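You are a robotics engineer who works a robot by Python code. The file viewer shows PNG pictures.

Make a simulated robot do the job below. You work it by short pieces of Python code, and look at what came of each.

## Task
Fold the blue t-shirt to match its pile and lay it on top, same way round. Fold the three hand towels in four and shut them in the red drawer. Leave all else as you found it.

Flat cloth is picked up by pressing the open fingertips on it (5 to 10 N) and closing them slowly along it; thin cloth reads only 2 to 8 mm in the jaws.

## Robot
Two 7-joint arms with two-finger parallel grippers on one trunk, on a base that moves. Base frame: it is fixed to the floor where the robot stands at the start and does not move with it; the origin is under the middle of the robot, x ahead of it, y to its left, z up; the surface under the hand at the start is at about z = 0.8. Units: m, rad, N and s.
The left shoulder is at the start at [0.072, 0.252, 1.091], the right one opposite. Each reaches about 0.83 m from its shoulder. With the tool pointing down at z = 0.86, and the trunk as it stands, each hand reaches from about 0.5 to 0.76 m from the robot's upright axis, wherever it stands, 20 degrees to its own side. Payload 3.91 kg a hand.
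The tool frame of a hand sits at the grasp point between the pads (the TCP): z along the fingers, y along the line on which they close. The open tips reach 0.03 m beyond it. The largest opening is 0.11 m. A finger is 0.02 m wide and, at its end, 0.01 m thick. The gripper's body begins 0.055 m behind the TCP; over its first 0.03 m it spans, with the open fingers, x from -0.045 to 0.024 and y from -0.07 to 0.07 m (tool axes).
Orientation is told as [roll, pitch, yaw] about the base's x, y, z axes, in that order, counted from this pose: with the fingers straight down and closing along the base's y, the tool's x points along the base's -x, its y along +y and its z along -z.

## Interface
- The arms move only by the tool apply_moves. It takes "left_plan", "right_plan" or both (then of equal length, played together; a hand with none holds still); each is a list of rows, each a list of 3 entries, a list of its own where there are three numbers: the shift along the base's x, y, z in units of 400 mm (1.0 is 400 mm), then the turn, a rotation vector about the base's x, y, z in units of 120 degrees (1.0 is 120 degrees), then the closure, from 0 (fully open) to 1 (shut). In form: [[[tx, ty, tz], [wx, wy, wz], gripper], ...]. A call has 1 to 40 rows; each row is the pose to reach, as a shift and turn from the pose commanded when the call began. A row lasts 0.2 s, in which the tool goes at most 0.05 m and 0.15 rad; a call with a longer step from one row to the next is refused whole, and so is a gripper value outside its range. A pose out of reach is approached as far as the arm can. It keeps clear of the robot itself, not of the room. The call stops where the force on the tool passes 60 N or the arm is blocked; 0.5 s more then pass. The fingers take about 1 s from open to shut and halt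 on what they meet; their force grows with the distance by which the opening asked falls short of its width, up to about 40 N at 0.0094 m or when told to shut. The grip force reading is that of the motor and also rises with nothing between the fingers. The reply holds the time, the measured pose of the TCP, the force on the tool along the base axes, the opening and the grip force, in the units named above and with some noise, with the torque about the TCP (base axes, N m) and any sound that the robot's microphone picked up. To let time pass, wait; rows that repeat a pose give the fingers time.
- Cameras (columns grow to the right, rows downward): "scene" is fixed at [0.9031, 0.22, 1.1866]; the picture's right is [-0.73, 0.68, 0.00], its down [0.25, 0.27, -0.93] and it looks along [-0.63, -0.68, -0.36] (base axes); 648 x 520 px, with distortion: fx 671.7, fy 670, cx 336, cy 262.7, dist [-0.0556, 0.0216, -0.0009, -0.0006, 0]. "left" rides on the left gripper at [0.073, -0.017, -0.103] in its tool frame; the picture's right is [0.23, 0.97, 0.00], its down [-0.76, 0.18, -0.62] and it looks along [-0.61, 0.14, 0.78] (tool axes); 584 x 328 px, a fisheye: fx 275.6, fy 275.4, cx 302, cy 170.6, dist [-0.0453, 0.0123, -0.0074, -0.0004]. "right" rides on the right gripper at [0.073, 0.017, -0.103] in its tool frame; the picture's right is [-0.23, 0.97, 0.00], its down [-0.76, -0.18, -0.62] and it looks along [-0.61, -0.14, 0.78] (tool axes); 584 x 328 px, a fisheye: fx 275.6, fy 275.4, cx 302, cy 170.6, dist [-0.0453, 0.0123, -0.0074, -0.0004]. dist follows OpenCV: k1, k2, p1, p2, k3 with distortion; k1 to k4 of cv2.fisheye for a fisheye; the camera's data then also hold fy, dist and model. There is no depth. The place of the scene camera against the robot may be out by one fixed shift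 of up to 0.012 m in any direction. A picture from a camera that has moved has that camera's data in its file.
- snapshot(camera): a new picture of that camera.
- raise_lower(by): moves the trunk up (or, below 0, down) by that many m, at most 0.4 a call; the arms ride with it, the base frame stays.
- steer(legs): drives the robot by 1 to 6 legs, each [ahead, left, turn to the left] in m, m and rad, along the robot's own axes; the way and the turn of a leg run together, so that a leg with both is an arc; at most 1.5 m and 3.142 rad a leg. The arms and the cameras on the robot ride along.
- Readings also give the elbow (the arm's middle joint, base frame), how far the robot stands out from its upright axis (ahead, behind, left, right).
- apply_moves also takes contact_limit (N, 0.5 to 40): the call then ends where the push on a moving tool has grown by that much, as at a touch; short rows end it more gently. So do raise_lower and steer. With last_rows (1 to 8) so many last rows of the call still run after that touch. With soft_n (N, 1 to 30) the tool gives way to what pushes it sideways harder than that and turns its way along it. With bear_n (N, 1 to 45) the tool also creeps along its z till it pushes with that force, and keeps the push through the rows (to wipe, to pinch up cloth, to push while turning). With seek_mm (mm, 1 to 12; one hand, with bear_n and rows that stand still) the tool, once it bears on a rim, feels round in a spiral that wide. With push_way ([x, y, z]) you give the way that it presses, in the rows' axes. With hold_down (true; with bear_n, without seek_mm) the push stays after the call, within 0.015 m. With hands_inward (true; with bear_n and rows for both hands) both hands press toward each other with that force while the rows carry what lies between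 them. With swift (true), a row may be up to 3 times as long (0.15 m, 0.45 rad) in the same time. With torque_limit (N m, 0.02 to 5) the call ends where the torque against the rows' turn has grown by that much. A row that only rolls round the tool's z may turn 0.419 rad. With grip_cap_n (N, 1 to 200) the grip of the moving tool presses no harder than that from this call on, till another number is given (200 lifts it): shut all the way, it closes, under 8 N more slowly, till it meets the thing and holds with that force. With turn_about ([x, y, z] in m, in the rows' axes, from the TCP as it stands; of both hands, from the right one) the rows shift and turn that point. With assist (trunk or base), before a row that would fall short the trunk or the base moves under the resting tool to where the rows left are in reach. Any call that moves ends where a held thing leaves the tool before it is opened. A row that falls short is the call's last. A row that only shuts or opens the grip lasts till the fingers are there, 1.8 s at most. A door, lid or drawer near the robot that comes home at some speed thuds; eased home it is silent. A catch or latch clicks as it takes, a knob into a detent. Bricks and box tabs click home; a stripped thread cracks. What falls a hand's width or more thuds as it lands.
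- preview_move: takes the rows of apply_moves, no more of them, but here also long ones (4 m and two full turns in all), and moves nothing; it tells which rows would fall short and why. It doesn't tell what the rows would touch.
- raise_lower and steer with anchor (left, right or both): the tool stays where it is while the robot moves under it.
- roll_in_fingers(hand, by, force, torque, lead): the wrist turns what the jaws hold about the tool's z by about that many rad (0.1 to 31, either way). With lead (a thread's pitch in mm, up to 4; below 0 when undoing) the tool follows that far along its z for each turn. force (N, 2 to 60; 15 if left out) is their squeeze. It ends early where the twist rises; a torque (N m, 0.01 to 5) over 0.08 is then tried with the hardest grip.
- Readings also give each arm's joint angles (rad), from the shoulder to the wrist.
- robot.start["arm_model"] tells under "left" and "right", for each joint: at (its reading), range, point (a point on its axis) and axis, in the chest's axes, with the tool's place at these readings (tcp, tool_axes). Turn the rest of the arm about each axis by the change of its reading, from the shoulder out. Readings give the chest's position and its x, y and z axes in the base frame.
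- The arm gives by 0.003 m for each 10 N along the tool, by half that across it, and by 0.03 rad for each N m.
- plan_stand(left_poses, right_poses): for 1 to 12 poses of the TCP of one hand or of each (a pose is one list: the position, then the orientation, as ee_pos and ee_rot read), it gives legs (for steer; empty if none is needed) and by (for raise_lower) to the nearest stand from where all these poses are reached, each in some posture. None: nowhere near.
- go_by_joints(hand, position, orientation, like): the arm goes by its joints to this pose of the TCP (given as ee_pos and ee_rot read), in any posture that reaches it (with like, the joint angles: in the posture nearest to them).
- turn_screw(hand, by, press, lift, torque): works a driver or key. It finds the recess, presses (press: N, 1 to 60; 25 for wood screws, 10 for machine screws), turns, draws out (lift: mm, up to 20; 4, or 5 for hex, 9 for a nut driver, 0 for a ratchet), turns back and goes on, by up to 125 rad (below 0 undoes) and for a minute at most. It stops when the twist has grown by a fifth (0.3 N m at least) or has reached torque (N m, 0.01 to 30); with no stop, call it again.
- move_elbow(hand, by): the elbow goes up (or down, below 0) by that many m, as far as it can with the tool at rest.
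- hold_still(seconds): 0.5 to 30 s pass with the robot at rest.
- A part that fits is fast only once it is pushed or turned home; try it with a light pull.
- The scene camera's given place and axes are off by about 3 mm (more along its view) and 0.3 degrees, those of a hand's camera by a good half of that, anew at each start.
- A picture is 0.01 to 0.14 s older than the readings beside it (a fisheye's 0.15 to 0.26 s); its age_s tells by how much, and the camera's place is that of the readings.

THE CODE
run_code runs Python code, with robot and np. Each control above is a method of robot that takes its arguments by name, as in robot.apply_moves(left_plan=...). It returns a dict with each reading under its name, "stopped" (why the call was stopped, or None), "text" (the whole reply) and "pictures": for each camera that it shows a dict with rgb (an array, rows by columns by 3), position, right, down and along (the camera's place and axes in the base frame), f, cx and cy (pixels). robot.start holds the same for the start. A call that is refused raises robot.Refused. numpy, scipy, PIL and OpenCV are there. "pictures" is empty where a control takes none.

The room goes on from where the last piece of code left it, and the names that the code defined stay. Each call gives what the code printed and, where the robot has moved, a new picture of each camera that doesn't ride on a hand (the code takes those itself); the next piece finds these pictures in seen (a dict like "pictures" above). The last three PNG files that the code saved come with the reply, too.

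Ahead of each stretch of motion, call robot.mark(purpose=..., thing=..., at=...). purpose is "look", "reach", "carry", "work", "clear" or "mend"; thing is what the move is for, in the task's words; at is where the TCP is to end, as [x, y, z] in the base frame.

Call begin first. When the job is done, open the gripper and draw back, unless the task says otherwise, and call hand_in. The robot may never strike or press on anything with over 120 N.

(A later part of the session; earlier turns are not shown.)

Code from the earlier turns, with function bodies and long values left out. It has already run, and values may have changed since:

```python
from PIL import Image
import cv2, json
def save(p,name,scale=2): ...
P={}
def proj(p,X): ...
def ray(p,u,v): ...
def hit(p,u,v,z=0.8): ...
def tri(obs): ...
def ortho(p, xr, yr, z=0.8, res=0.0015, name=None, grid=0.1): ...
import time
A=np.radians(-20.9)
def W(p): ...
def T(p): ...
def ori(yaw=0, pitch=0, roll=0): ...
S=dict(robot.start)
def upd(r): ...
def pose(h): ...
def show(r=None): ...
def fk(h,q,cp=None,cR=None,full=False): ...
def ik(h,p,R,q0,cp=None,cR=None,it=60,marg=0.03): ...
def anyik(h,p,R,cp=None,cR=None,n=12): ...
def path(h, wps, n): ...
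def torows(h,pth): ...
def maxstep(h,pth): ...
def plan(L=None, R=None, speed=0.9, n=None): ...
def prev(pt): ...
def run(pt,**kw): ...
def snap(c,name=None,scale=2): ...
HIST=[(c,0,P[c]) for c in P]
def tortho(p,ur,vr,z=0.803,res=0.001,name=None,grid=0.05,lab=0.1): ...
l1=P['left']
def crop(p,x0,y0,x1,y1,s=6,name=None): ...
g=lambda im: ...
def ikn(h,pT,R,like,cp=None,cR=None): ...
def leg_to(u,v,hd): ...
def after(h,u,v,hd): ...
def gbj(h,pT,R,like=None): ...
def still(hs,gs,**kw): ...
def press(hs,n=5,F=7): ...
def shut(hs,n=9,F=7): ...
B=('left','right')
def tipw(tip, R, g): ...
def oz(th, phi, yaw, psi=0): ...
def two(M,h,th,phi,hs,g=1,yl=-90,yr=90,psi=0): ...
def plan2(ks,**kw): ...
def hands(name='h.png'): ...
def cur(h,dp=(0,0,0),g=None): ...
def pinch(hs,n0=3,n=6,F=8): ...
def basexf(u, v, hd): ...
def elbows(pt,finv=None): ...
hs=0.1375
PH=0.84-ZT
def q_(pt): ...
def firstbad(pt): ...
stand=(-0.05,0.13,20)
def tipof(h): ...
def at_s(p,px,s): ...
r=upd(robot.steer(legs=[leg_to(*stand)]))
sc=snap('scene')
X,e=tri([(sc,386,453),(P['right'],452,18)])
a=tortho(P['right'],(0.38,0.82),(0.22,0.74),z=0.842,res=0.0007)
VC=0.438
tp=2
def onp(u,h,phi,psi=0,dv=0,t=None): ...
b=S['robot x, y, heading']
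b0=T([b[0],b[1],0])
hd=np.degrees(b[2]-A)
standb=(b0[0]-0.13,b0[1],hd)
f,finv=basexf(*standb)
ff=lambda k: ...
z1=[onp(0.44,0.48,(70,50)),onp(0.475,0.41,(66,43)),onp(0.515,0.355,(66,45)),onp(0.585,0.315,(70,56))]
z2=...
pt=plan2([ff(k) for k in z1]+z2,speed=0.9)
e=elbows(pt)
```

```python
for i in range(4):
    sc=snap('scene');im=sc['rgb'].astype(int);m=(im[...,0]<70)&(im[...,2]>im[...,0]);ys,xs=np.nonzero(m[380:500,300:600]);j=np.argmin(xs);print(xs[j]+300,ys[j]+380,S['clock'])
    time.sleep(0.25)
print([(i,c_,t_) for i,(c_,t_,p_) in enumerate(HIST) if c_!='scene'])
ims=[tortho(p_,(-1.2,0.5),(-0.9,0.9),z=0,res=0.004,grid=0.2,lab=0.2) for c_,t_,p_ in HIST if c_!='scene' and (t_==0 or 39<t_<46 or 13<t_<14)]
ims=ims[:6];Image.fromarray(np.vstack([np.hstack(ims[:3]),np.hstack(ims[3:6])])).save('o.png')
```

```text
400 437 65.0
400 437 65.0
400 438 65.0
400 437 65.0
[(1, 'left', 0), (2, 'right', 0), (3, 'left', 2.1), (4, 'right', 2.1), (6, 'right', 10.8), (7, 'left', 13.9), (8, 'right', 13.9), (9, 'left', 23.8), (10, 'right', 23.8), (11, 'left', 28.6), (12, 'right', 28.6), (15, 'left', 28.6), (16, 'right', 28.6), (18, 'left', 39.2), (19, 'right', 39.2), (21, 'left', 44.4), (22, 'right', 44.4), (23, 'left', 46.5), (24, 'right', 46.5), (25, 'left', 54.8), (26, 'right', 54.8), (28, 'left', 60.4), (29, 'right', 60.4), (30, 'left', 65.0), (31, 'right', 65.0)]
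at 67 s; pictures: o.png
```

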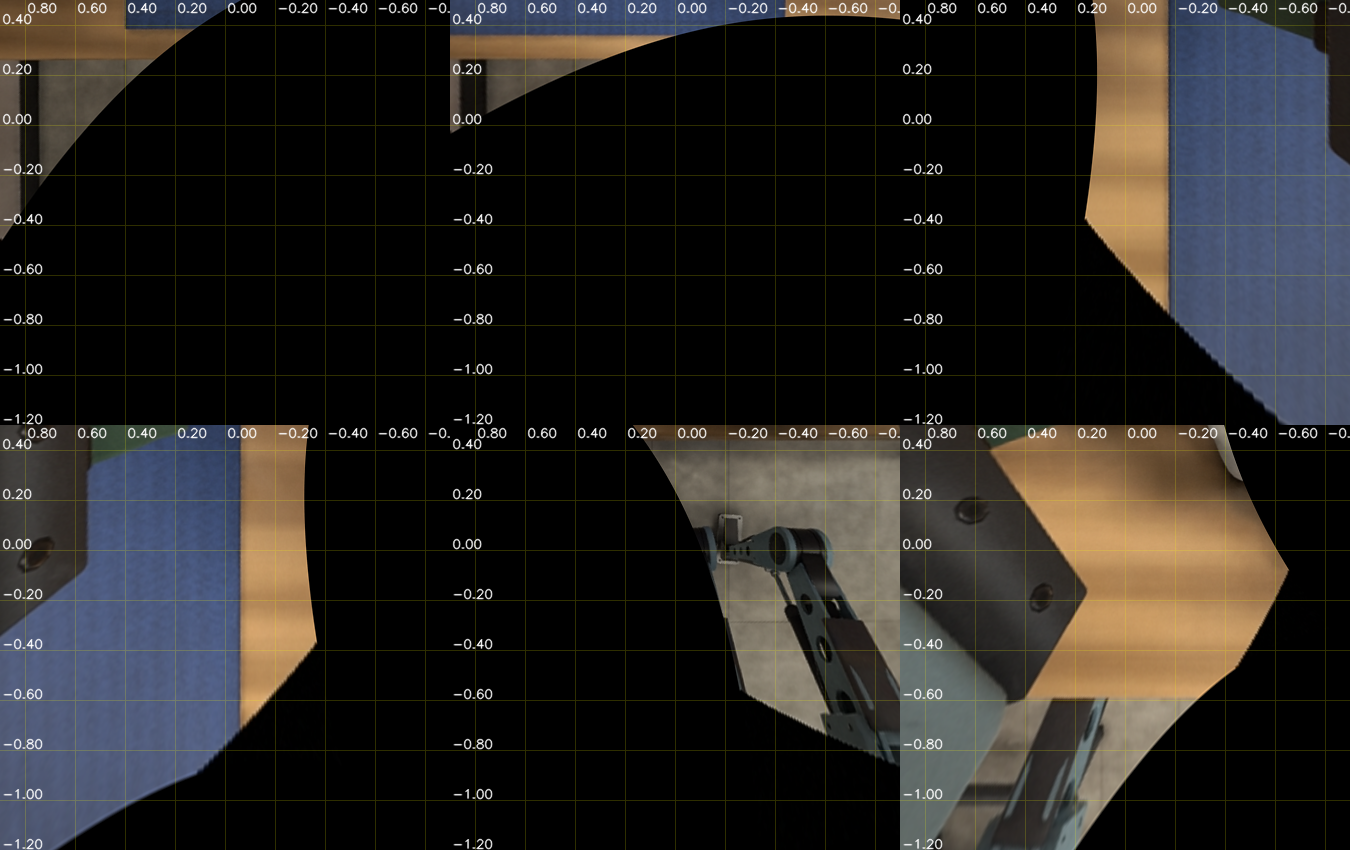

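```python
robot.mark(purpose='carry',thing='blue t-shirt',at=after('left',*standb))
r=upd(robot.steer(legs=[leg_to(*standb)]));show(r)
if not r['stopped']:
    pt=plan2(z1,speed=0.4);fb=firstbad(pt);print(fb)
    if fb=='ok':
        robot.mark(purpose='work',thing='blue t-shirt',at=W(z1[-1][0][0]).tolist())
        run(pt)
hands();print(tipof('left'),tipof('right'))
```

```text
left T [0.3957 0.5782 1.3587] rpy [ 71.7  -0.2 -87.6] F [ 0.1 -0.9 -1.1] w 0.0062 gf 17.2 q [ 2.51  0.59 -1.15  1.24  1.24 -1.11 -1.18]
right T [0.4112 0.303  1.3682] rpy [-54.6   0.3  92.4] F [ 0.2  0.8 -0.9] w 0.0067 gf 22.4 q [ 2.8  -0.04 -1.38  0.84  1.1  -1.76 -0.54]
base T [-0.175  0.128] hd 20.2 chest [-0.126  0.15   1.1  ] t 68.9
ok
   left joints allow a turn about the tool's z of : [1.745, -5.061]
   right joints allow a turn about the tool's z of : [4.014, -2.618]
left T [0.551  0.5742 1.1656] rpy [ 70.   -0.2 -87.9] F [-0.1 -0.7 -1. ] w 0.0062 gf 17.2 q [ 2.2   0.3  -1.21  0.8   1.13 -0.71 -1.35]
right T [0.5636 0.2987 1.1723] rpy [-55.9   0.2  91.9] F [-0.   0.9 -0.7] w 0.0067 gf 22.2 q [ 2.42  0.1  -1.52  0.92  0.89 -1.41 -0.44]
base T [-0.176  0.128] hd 20.2 chest [-0.127  0.15   1.1  ] t 72.7
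[0.57917449 0.57523459 1.15534708] [0.58845588 0.29947084 1.15548993]
at 73 s; pictures: scene, h.png
```

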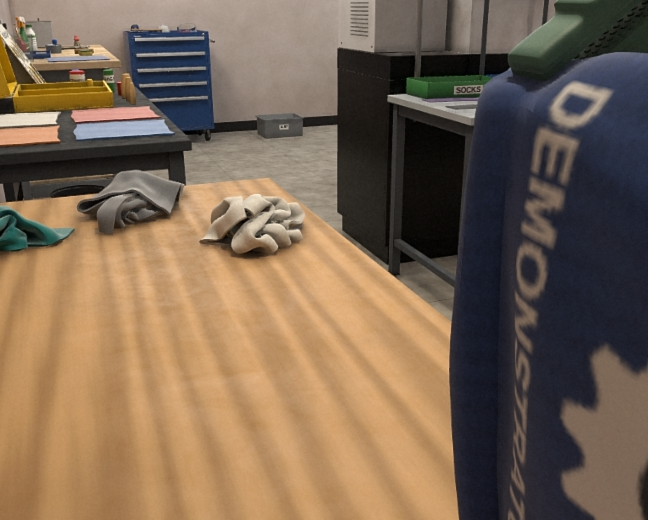

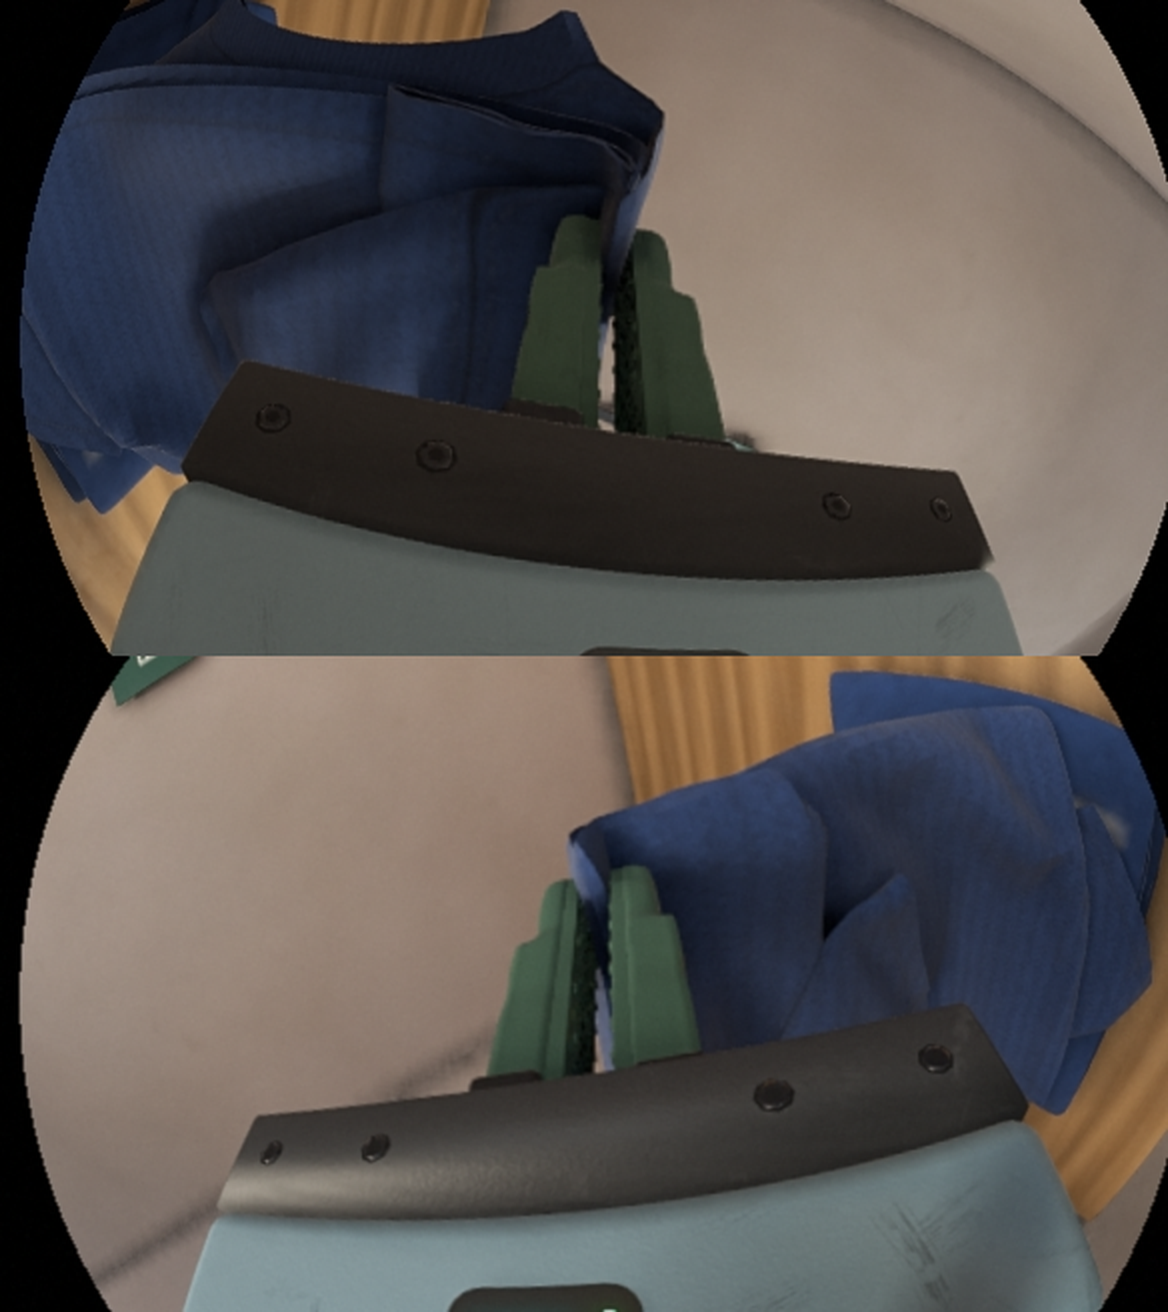

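```python
def both_ortho(z=0.848,ur=(0.36,0.84),vr=(0.2,0.72),res=0.0008,name='o.png',gam=0.7):
    a=tortho(P['left'],ur,vr,z=z,res=res);b=tortho(P['right'],ur,vr,z=z,res=res)
    im=np.hstack([a,b]);Image.fromarray((255*(im/255.)**gam).astype(np.uint8)).save(name)
both_ortho()
```

```text
at 73 s; pictures: o.png
```

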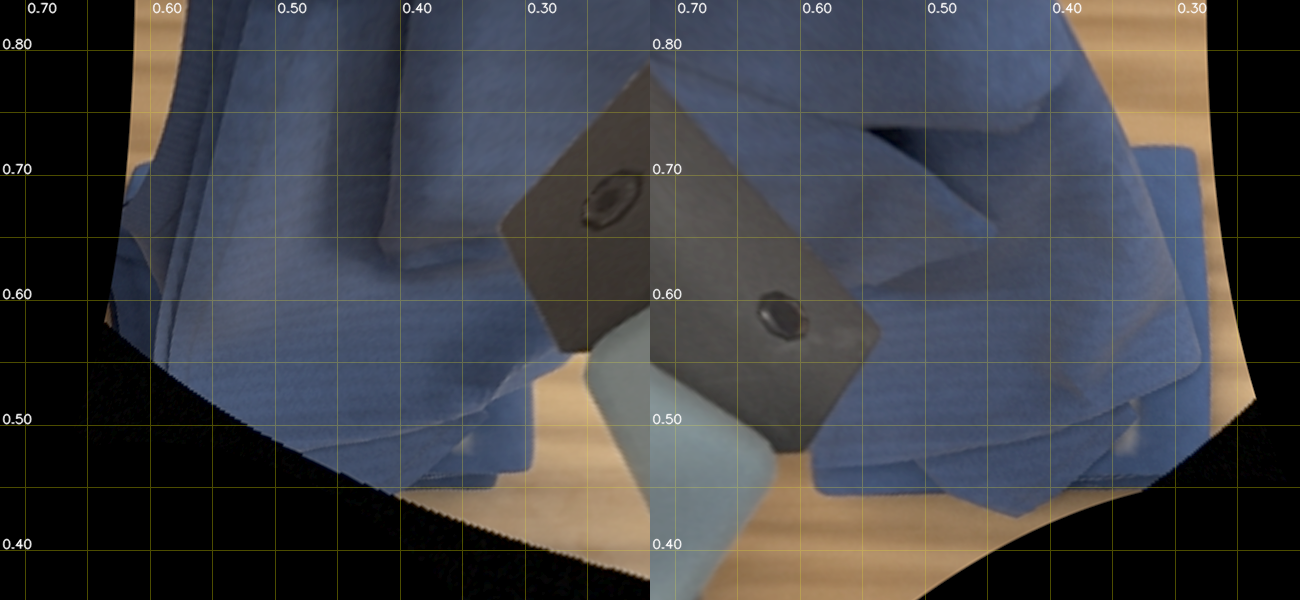

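```python
st=(-0.055,0.128,20.2)
robot.mark(purpose='work',thing='blue t-shirt',at=after('left',*st))
r=upd(robot.steer(legs=[leg_to(*st)]));show(r)
hands();print(tipof('left'),tipof('right'));both_ortho()
```

```text
left T [0.6728 0.5744 1.1657] rpy [ 70.1  -0.2 -88. ] F [-0.2 -0.8 -1. ] w 0.0062 gf 17.1 q [ 2.2   0.3  -1.21  0.8   1.13 -0.71 -1.35]
right T [0.6853 0.2985 1.1725] rpy [-55.9   0.2  91.8] F [-0.1  0.8 -0.6] w 0.0067 gf 21.9 q [ 2.42  0.1  -1.52  0.92  0.89 -1.41 -0.44]
base T [-0.057  0.133] hd 20.3 chest [-0.005  0.151  1.1  ] t 74.7
[0.70094455 0.57536284 1.15547524] [0.71013673 0.29921529 1.15568993]
at 75 s; pictures: scene, h.png, o.png
```

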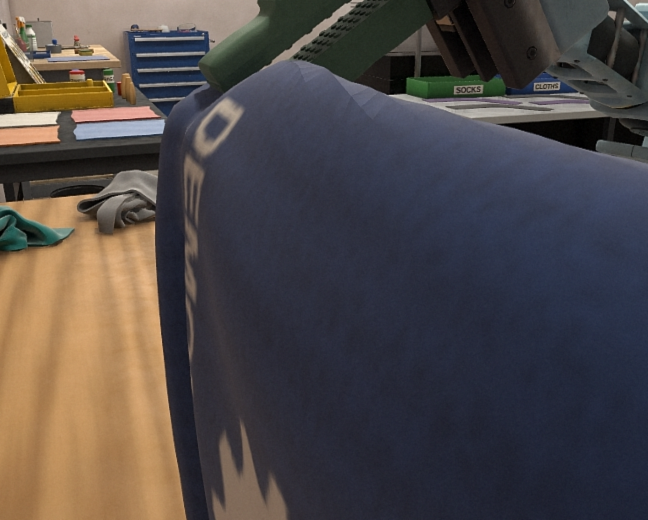

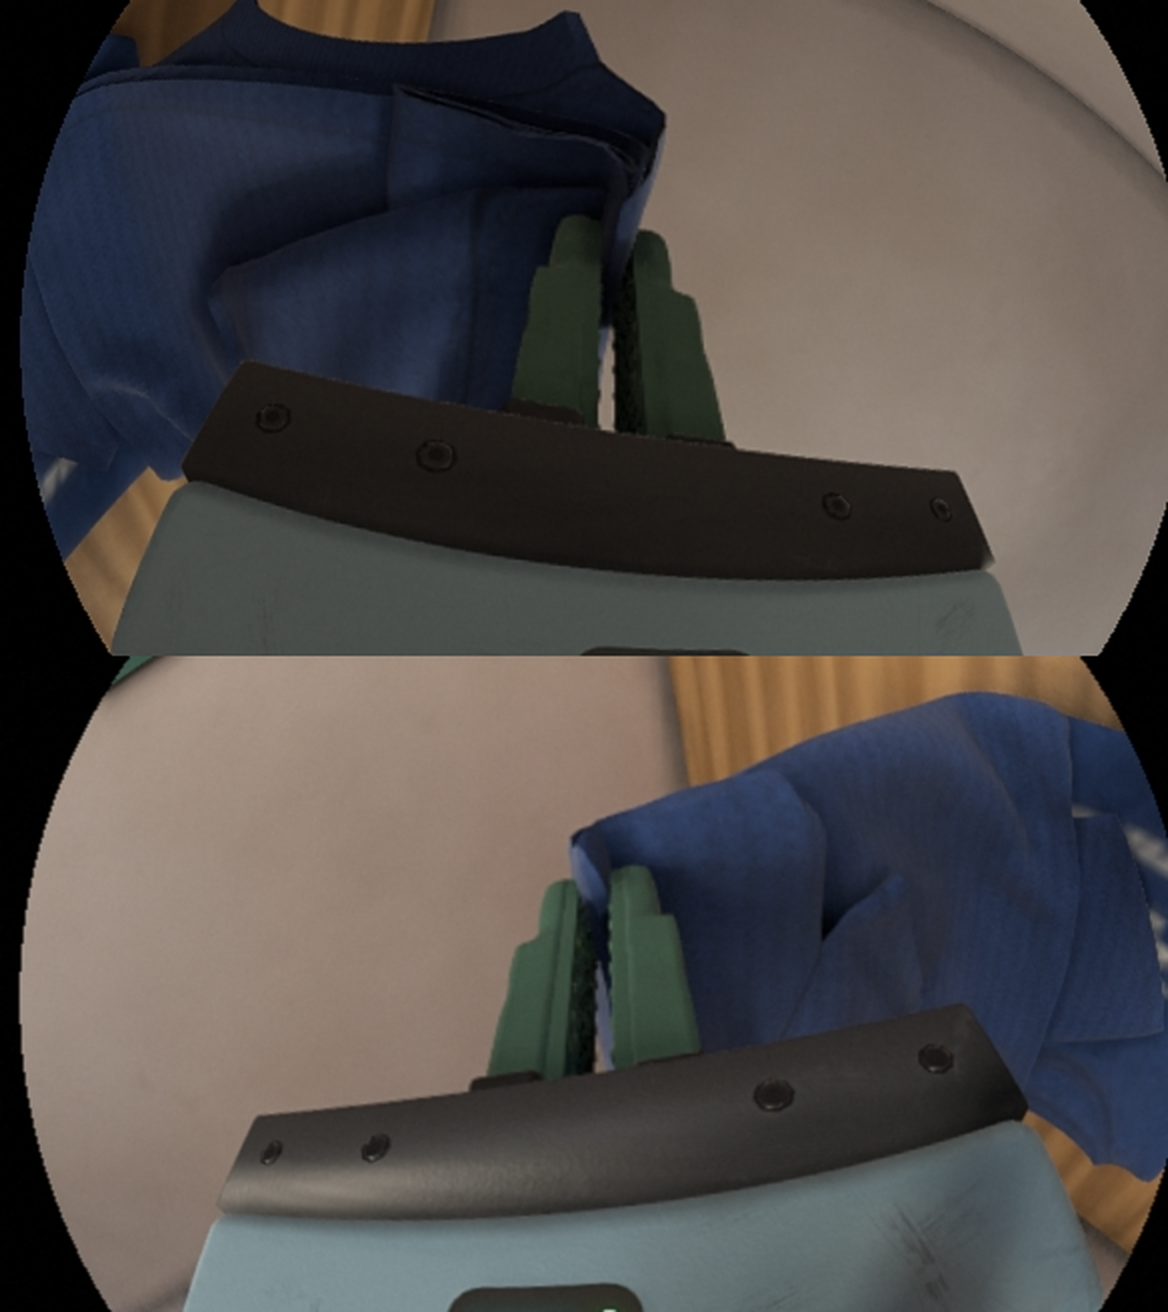

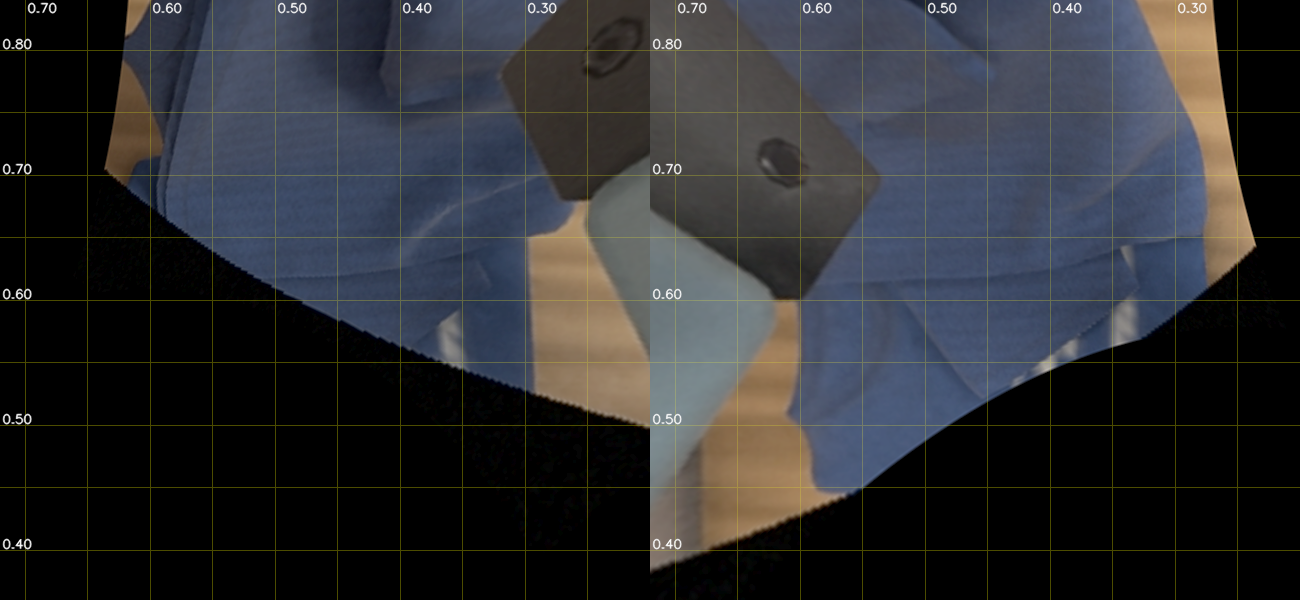

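```python
z2=[onp(0.70,0.27,(68,55)),onp(0.668,0.22,(60,50)),onp(0.595,0.15,(44,42)),onp(0.53,0.085,(30,35)),onp(0.478,0.035,(22,30))]
pt=plan2(z2,speed=0.4);fb=firstbad(pt);print(fb,elbows(pt)['left'][0][:,1].max())
if fb=='ok':
    robot.mark(purpose='work',thing='blue t-shirt',at=W(z2[-1][0][0]).tolist())
    run(pt)
hands();print(tipof('left'),tipof('right'),T(S['left_elbow']));both_ortho(z=0.858)
```

```text
ok 0.6745771526925504
   left joints allow a turn about the tool's z of : [1.92, -4.189]
   right joints allow a turn about the tool's z of : [3.142, -3.316]
left T [0.462  0.5705 0.903 ] rpy [ 21.8  -0.2 -87.8] F [-0.  -0.5 -0.2] w 0.0062 gf 16.6 q [ 1.96  0.74 -1.39  1.55  1.28 -1.31 -1.07]
right T [0.4686 0.2966 0.901 ] rpy [-29.8   0.1  92. ] F [ 0.4  0.6 -0.3] w 0.0064 gf 21.2 q [ 2.02  0.24 -1.56  1.72  0.99 -1.69  0.19]
base T [-0.057  0.133] hd 20.3 chest [-0.005  0.151  1.101] t 80.8
[0.4731138  0.57085724 0.87515143] [0.48352715 0.29706109 0.87496548] [0.10238274 0.6737538  1.0569    ]
at 81 s; pictures: scene, h.png, o.png
```

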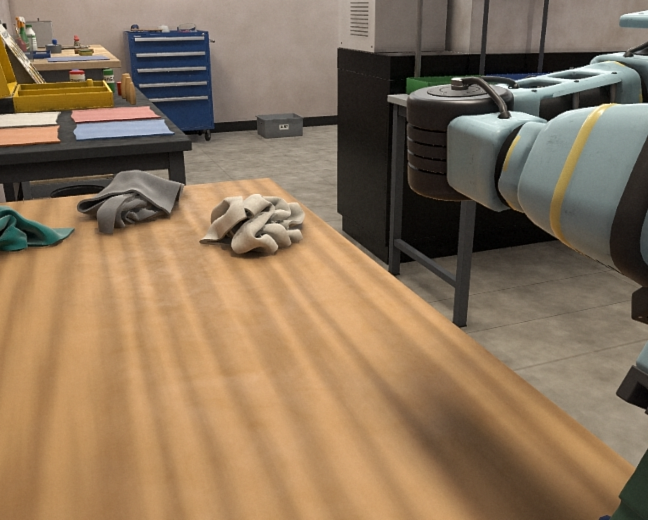

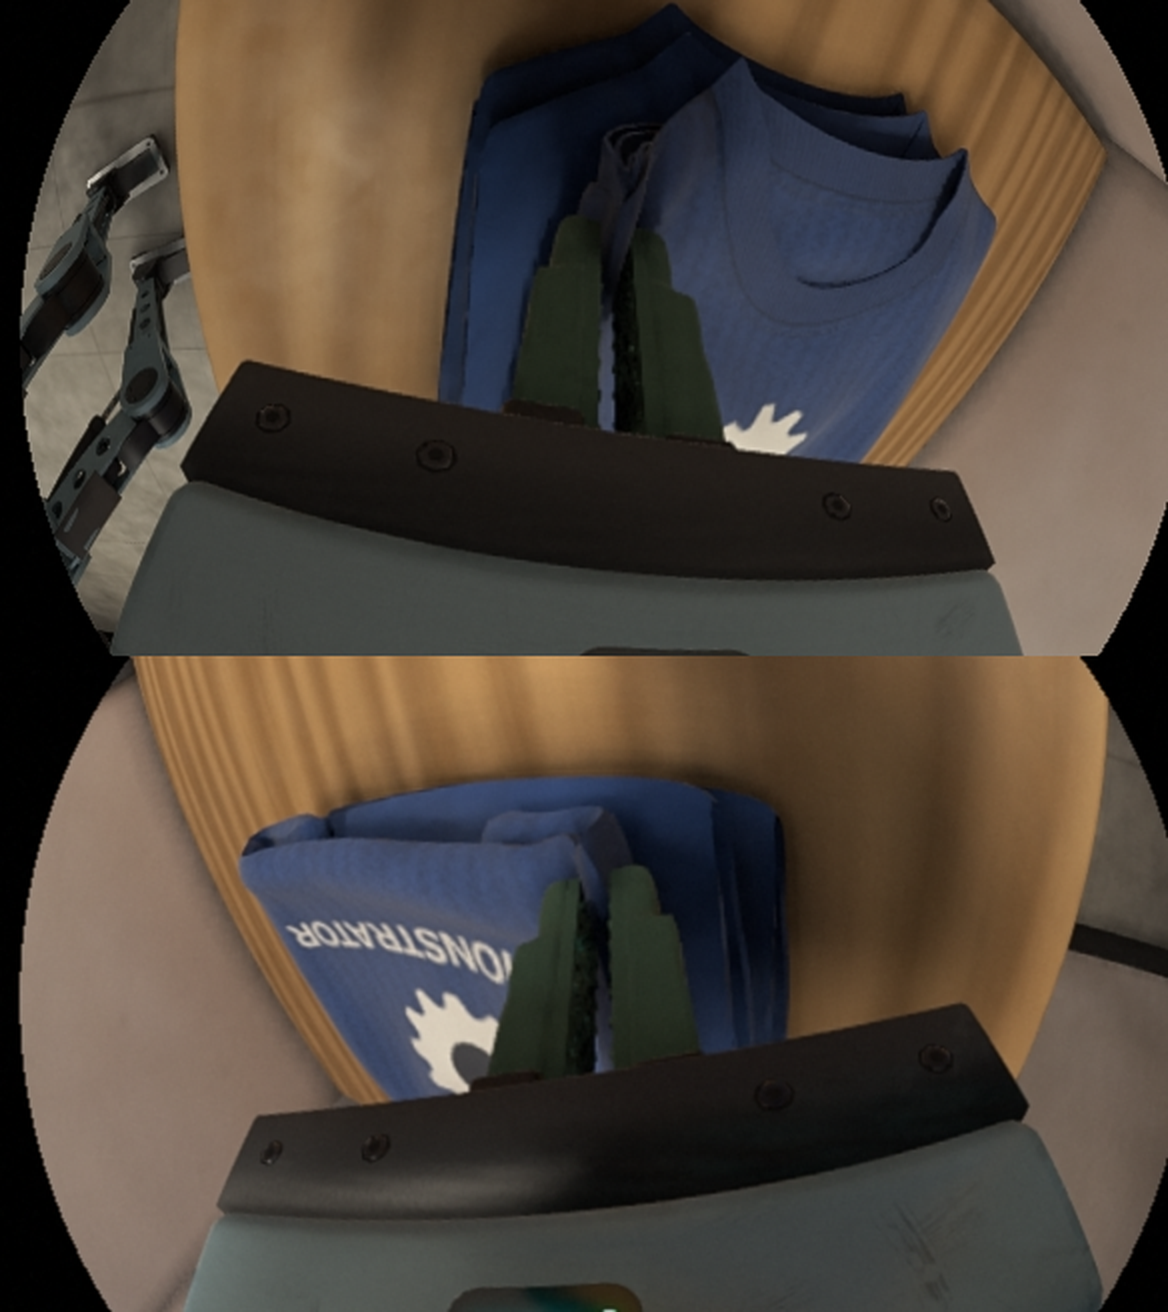

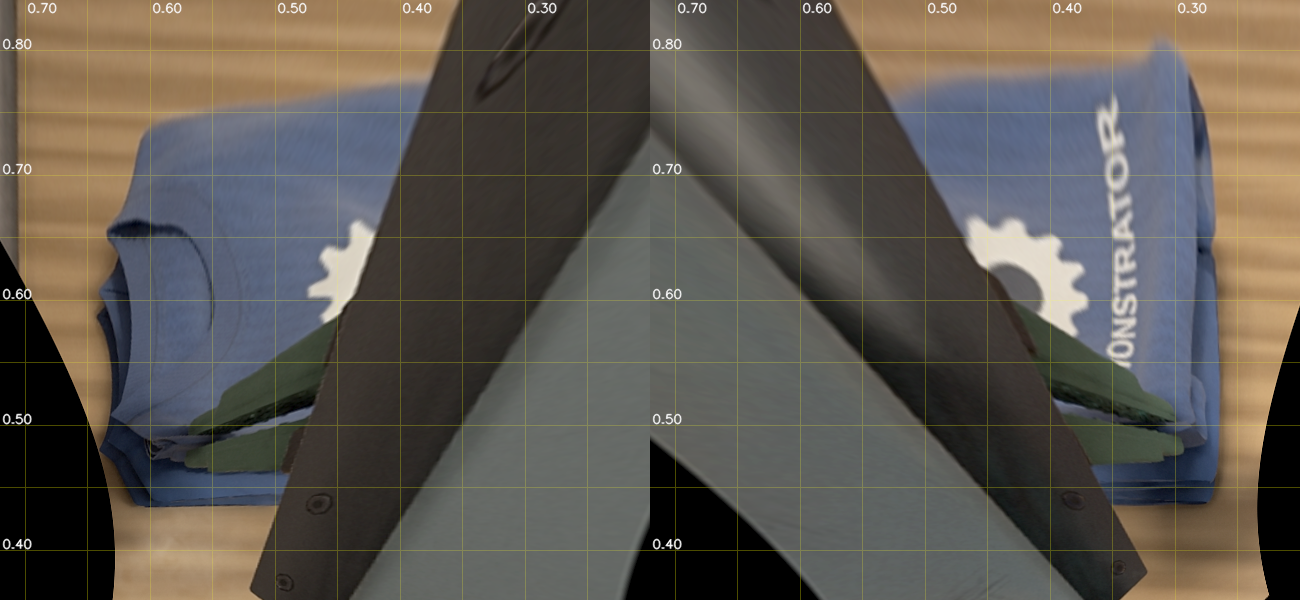

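```python
k=onp(0.470,0.024,(22,32))
robot.mark(purpose='work',thing='blue t-shirt',at=W(k[0][0]).tolist())
run(plan2([k],n=[2]))
Lw=[cur('left',(-0.03,0,0.05),0.7),([0.43,0.50,1.02],ori(-50,-5),0.3),([0.43,0.42,1.10],ori(-12,-6),0)]
Rw=[cur('right',(-0.035,0,0.05),0.7),([0.47,0.18,1.0],ori(85,-5),0.3),([0.55,0.10,1.06],ori(80,-10),0)]
pt=plan(L=Lw,R=Rw);print(firstbad(pt),elbows(pt)['left'][0][:,1].round(3))
```

```text
left joints allow a turn about the tool's z of : [1.92, -4.189]
   right joints allow a turn about the tool's z of : [3.142, -3.491]
left T [0.4542 0.5713 0.8912] rpy [ 22.1   0.2 -88.3] F [ 0.  -0.6  0. ] w 0.0062 gf 16.6 q [ 1.93  0.76 -1.4   1.59  1.26 -1.3  -1.06]
right T [0.4589 0.2962 0.8892] rpy [-32.1  -0.1  91.9] F [ 0.9  0.5 -0.2] w 0.0064 gf 21.6 q [ 2.01  0.23 -1.59  1.76  0.93 -1.7   0.25]
base T [-0.057  0.133] hd 20.3 chest [-0.005  0.151  1.101] t 81.8
ok [0.69  0.69  0.685 0.676 0.666 0.655 0.643 0.634 0.628 0.621 0.613 0.603
 0.592]
at 82 s; pictures: scene
```

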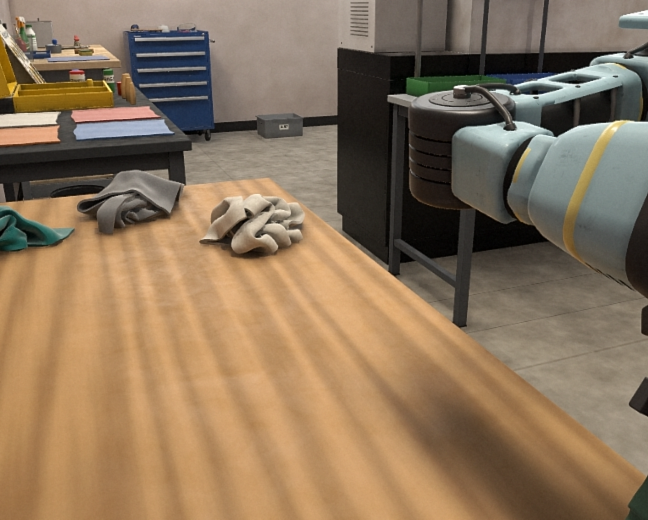

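```python
Lw=[(cur('left',(-0.012,-0.006,0.05))[0],oz(2,13,-90),0.68),([0.45,0.50,1.02],ori(-50,-3),0.3),([0.43,0.42,1.10],ori(-12,-4),0)]
Rw=[cur('right',(-0.03,0,0.05),0.68),([0.47,0.20,1.0],ori(85,-3),0.3),([0.56,0.22,1.07],ori(80,-6),0)]
pt=plan(L=Lw,R=Rw);fb=firstbad(pt);print(fb,elbows(pt)['left'][0][:,1].round(3))
if fb=='ok':
    robot.mark(purpose='clear',thing='blue t-shirt',at=W(Lw[-1][0]).tolist())
    still(B,{h:[0.7] for h in B})
    run(plan(L=Lw,R=Rw,speed=0.8))
    hands();both_ortho(z=0.865)
```

```text
ok [0.673 0.666 0.659 0.65  0.639 0.627 0.618 0.612 0.607 0.601 0.594 0.587]
   left_mean force : [-0.29, -0.04, -0.03]
   right_mean force : [0.33, -0.08, -0.34]
   left joints allow a turn about the tool's z of : [1.92, -4.189]
   right joints allow a turn about the tool's z of : [3.142, -3.491]
left T [0.4541 0.5714 0.8912] rpy [ 22.1   0.2 -88.3] F [-0.4 -0.   0. ] w 0.0331 gf 0.0 q [ 1.93  0.76 -1.4   1.59  1.26 -1.3  -1.06]
right T [0.4589 0.2963 0.8892] rpy [-32.1  -0.1  91.9] F [ 0.2  0.2 -0.3] w 0.0336 gf 0.0 q [ 2.01  0.23 -1.59  1.76  0.93 -1.7   0.25]
base T [-0.057  0.133] hd 20.3 chest [-0.005  0.151  1.101] t 87.0
   left joints allow a turn about the tool's z of : [3.491, -2.618]
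   right joints allow a turn about the tool's z of : [3.142, -2.793]
left T [0.4291 0.4197 1.0999] rpy [  0.1  -3.9 -12.3] F [-0.4  0.  -0.1] w 0.1099 gf 0.0 q [ 2.42  0.38 -1.44  1.38  1.79 -1.8   0.48]
right T [0.5588 0.2198 1.0692] rpy [-0.1 -6.1 80.4] F [ 0.3 -0.1 -0.5] w 0.1097 gf 0.0 q [ 2.28  0.38 -1.34  1.21  1.65 -1.8  -0.18]
base T [-0.057  0.133] hd 20.3 chest [-0.005  0.151  1.1  ] t 90.8
at 91 s; pictures: scene, h.png, o.png
```

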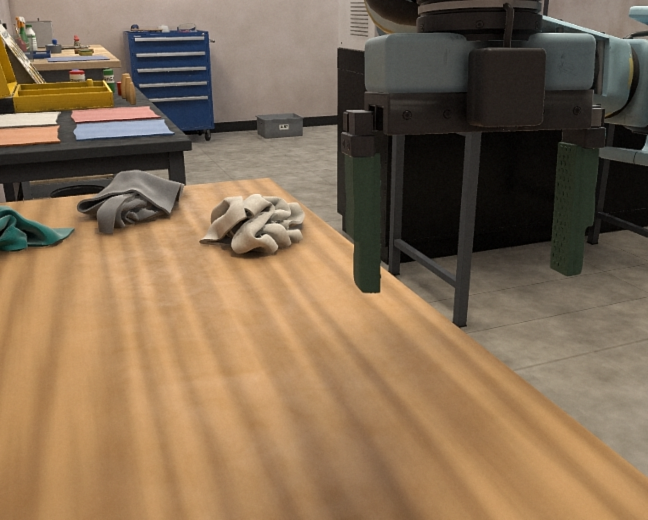

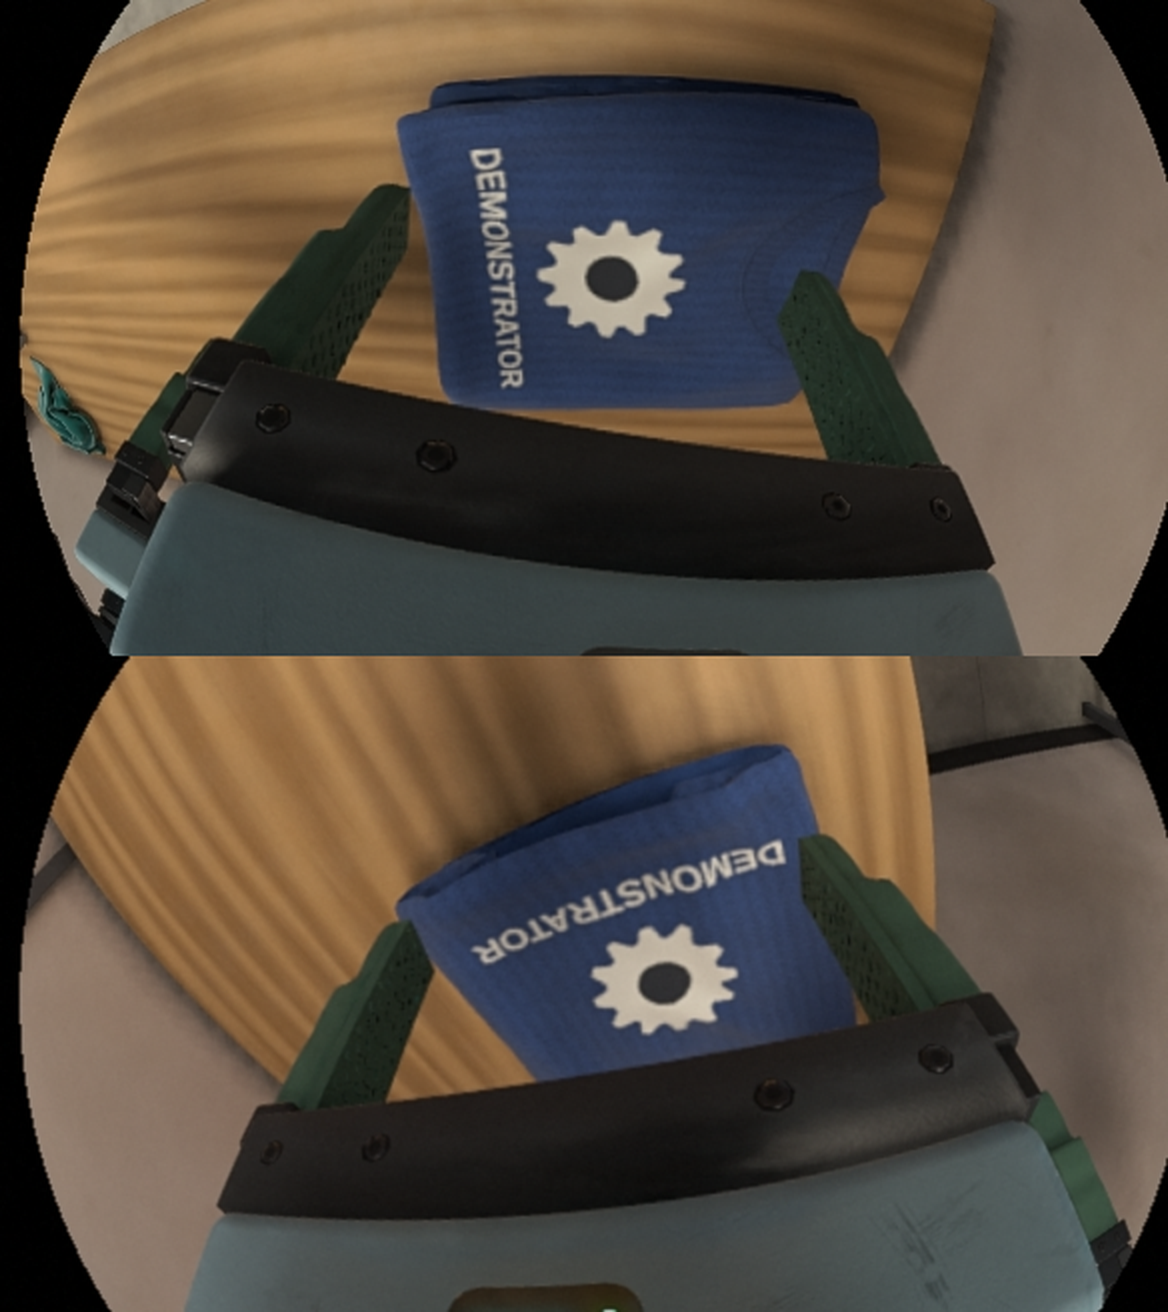

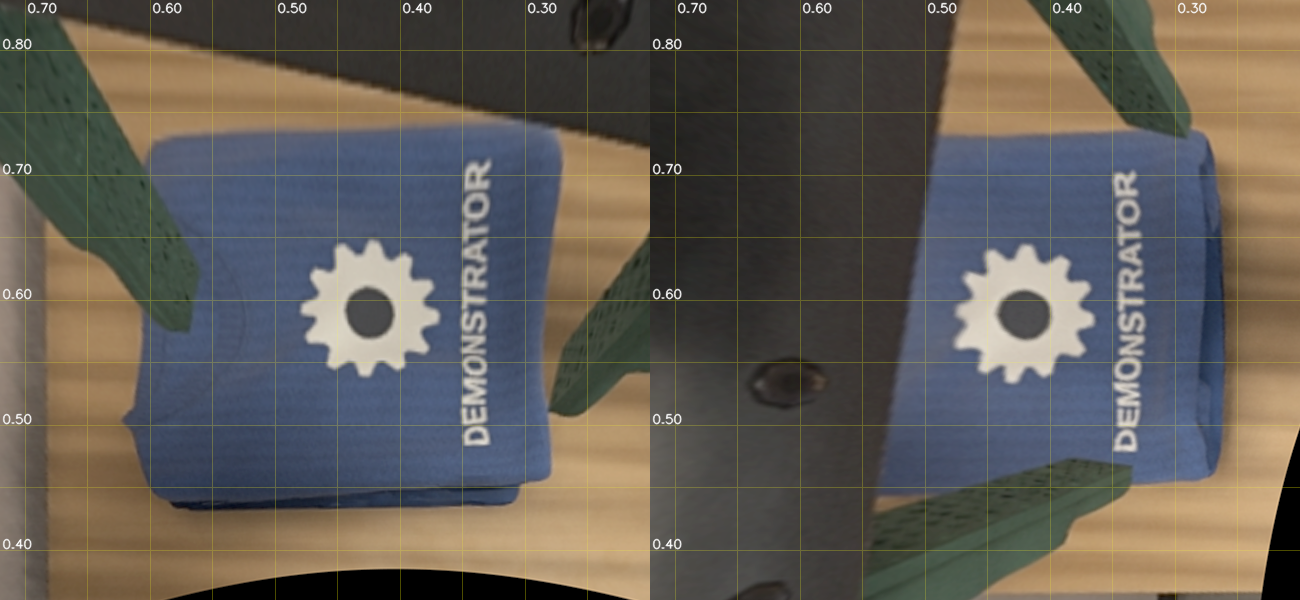

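```python
for i,(c_,t_,p_) in enumerate(HIST):
    hsv=cv2.cvtColor(p_['rgb'],cv2.COLOR_RGB2HSV);m=((hsv[...,0]<5)|(hsv[...,0]>172))&(hsv[...,1]>140)&(hsv[...,2]>50)
    n,lab,st_,cen=cv2.connectedComponentsWithStats(m.astype(np.uint8))
    o=[(tuple(cen[j].round()),int(st_[j,4]),T(ray(p_,*cen[j])).round(2)) for j in range(1,n) if st_[j,4]>8]
    if o and (c_!='scene' or i==0):print(i,c_,t_,o)
sc=snap('scene')
Image.fromarray(g(crop(HIST[21][2],470,230,584,328,8))).save('c.png')
Image.fromarray(g(crop(HIST[7][2],0,150,110,328,6))).save('d.png')
```

```text
0 scene 0 [((np.float64(77.0), np.float64(72.0)), 24, array([-0.02, -1.  , -0.08]))]
4 right 2.1 [((np.float64(75.0), np.float64(324.0)), 38, array([ 0.51, -0.85,  0.09]))]
at 91 s; pictures: c.png, d.png
```

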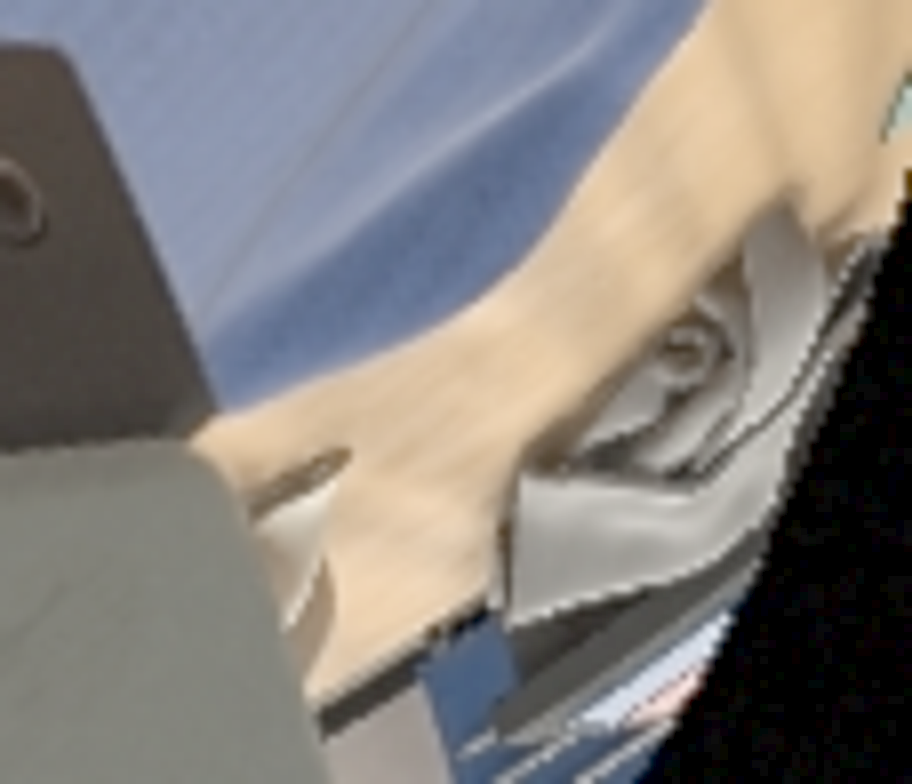

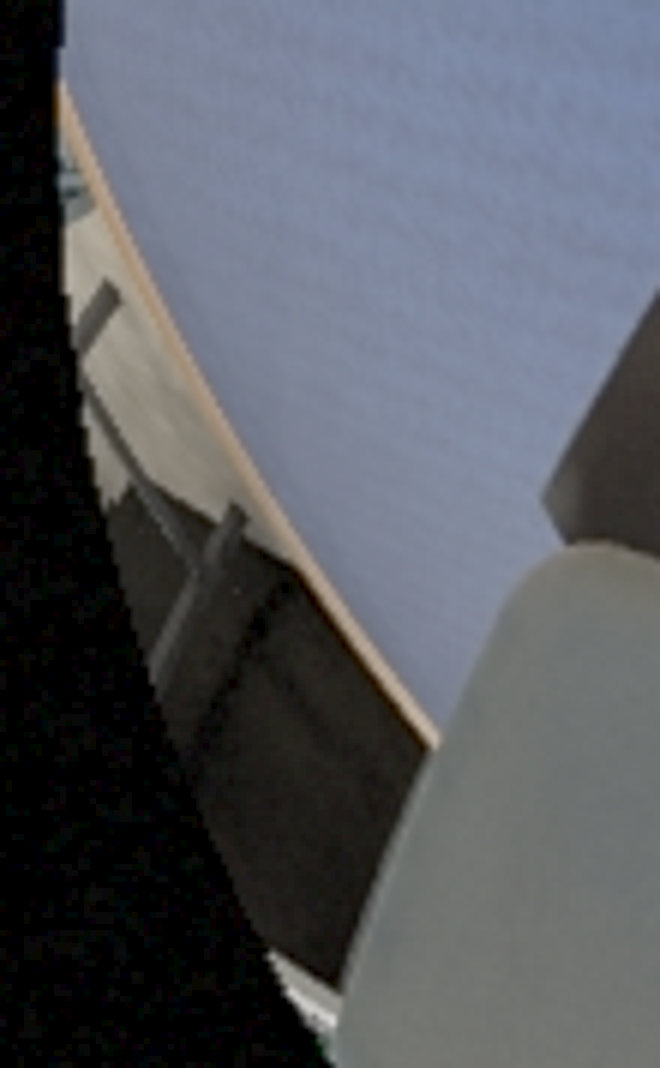

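```python
print([T(hit(sc,*px,0.0)).round(2) for px in[(460,325),(393,274),(343,231),(385,262),(592,243),(530,245),(140,142),(208,141)]])
tortho(sc,(0.3,1.1),(-1.05,-0.3),z=0.82,res=0.0008,name='o.png')
Image.fromarray(crop(sc,0,155,330,270,4)).save('c.png')
```

```text
[array([-0.57, -1.49,  0.  ]), array([-0.57, -2.07,  0.  ]), array([-0.59, -2.75,  0.  ]), array([-0.6 , -2.23,  0.  ]), array([-1.75, -2.07,  0.  ]), array([-1.42, -2.17,  0.  ]), array([ 0.16, -5.83,  0.  ]), array([-0.43, -5.63,  0.  ])]
at 91 s; pictures: o.png, c.png
```

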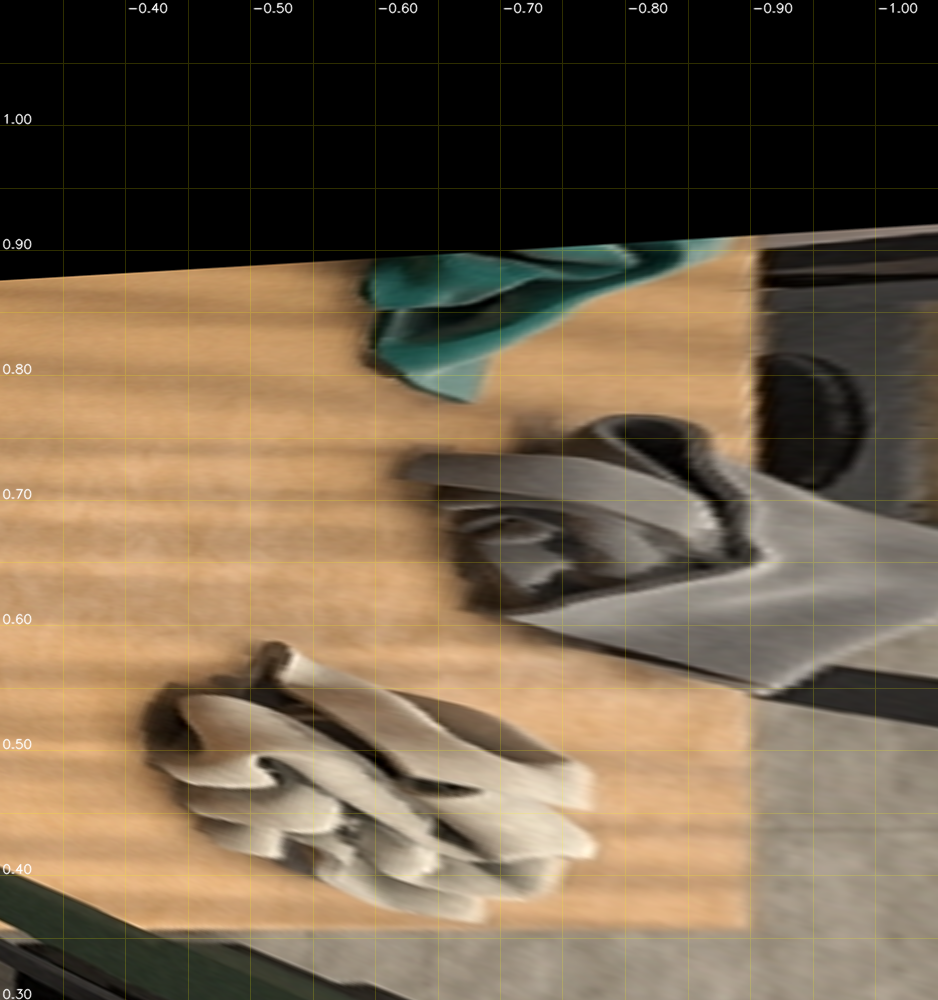

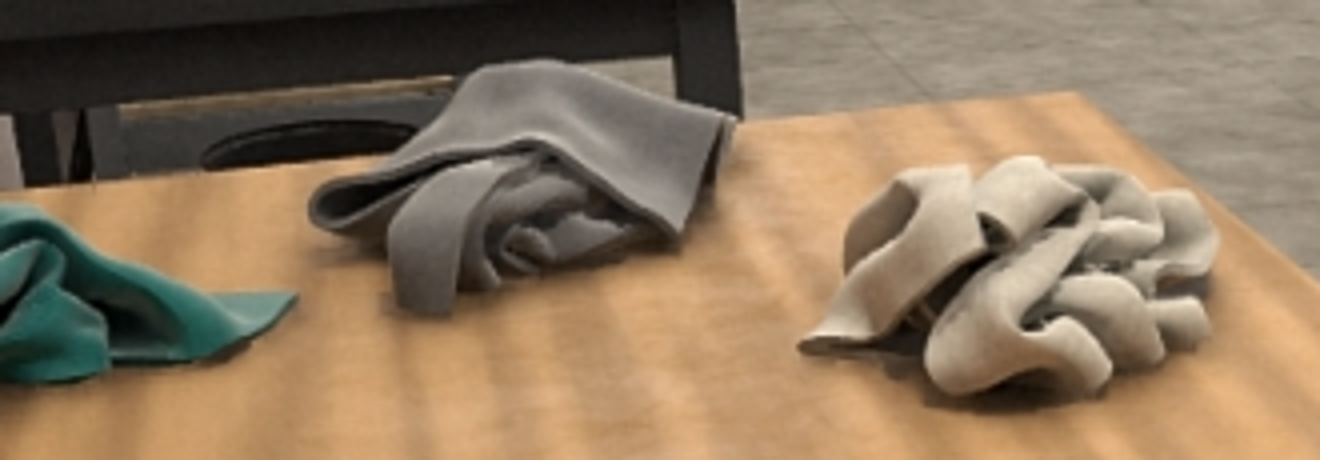

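```python
pr=P['right'];print([T(hit(pr,*px,0.0)).round(2) for px in[(466,52),(520,45),(555,40),(543,26)]])
st=(0.02,-0.33,-30);f,finv=basexf(*st)
Lw=[f(([0.56,-0.42,1.10],ori(-40,-4),0)),f(([0.53,-0.50,1.10],ori(-42,-3),0))]
for tg,o in[([0.02,-1.02,1.12],ori(-170,-42)),([0.10,-1.05,1.12],ori(-170,-42)),([0.15,-1.0,1.12],ori(-175,-42)),([0.15,-1.0,1.12],ori(175,-42))]:
    Rw=[f(([0.45,-0.85,1.12],ori(-70,-20),0)),f((tg,o,0))]
    print(firstbad(plan(L=Lw,R=Rw)))
print(after('left',*st),T(after('right',*st)))
```

```text
[array([-0.12,  0.78,  0.  ]), array([-0.52,  0.8 ,  0.  ]), array([-0.88,  0.81,  0.  ]), array([-0.75,  0.7 ,  0.  ])]
['right rows 23-27/27 joint 1, 6 at its end (1 is at the tcp [ 0.54 -0.13  1.12] wrist [ 0.56 -0.02  1.27] short 0.031']
['right rows 25-27/27 joint 1, 3, 6 at its end (1 is at  tcp [ 0.57 -0.19  1.12] wrist [ 0.61 -0.07  1.27] short 0.014']
['right rows 24-27/27 joint 3, 6 at its end (1 is at the tcp [ 0.57 -0.1   1.12] wrist [0.61 0.01 1.27] short 0.009']
['right rows 25-29/29 joint 3, 6 at its end (1 is at the tcp [ 0.58 -0.09  1.12] wrist [0.62 0.02 1.27] short 0.007']
[0.3291325086541113, -0.6829134929726335, 1.0999] [ 0.48031138 -0.74809309  1.0692    ]
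at 91 s; pictures: scene
```

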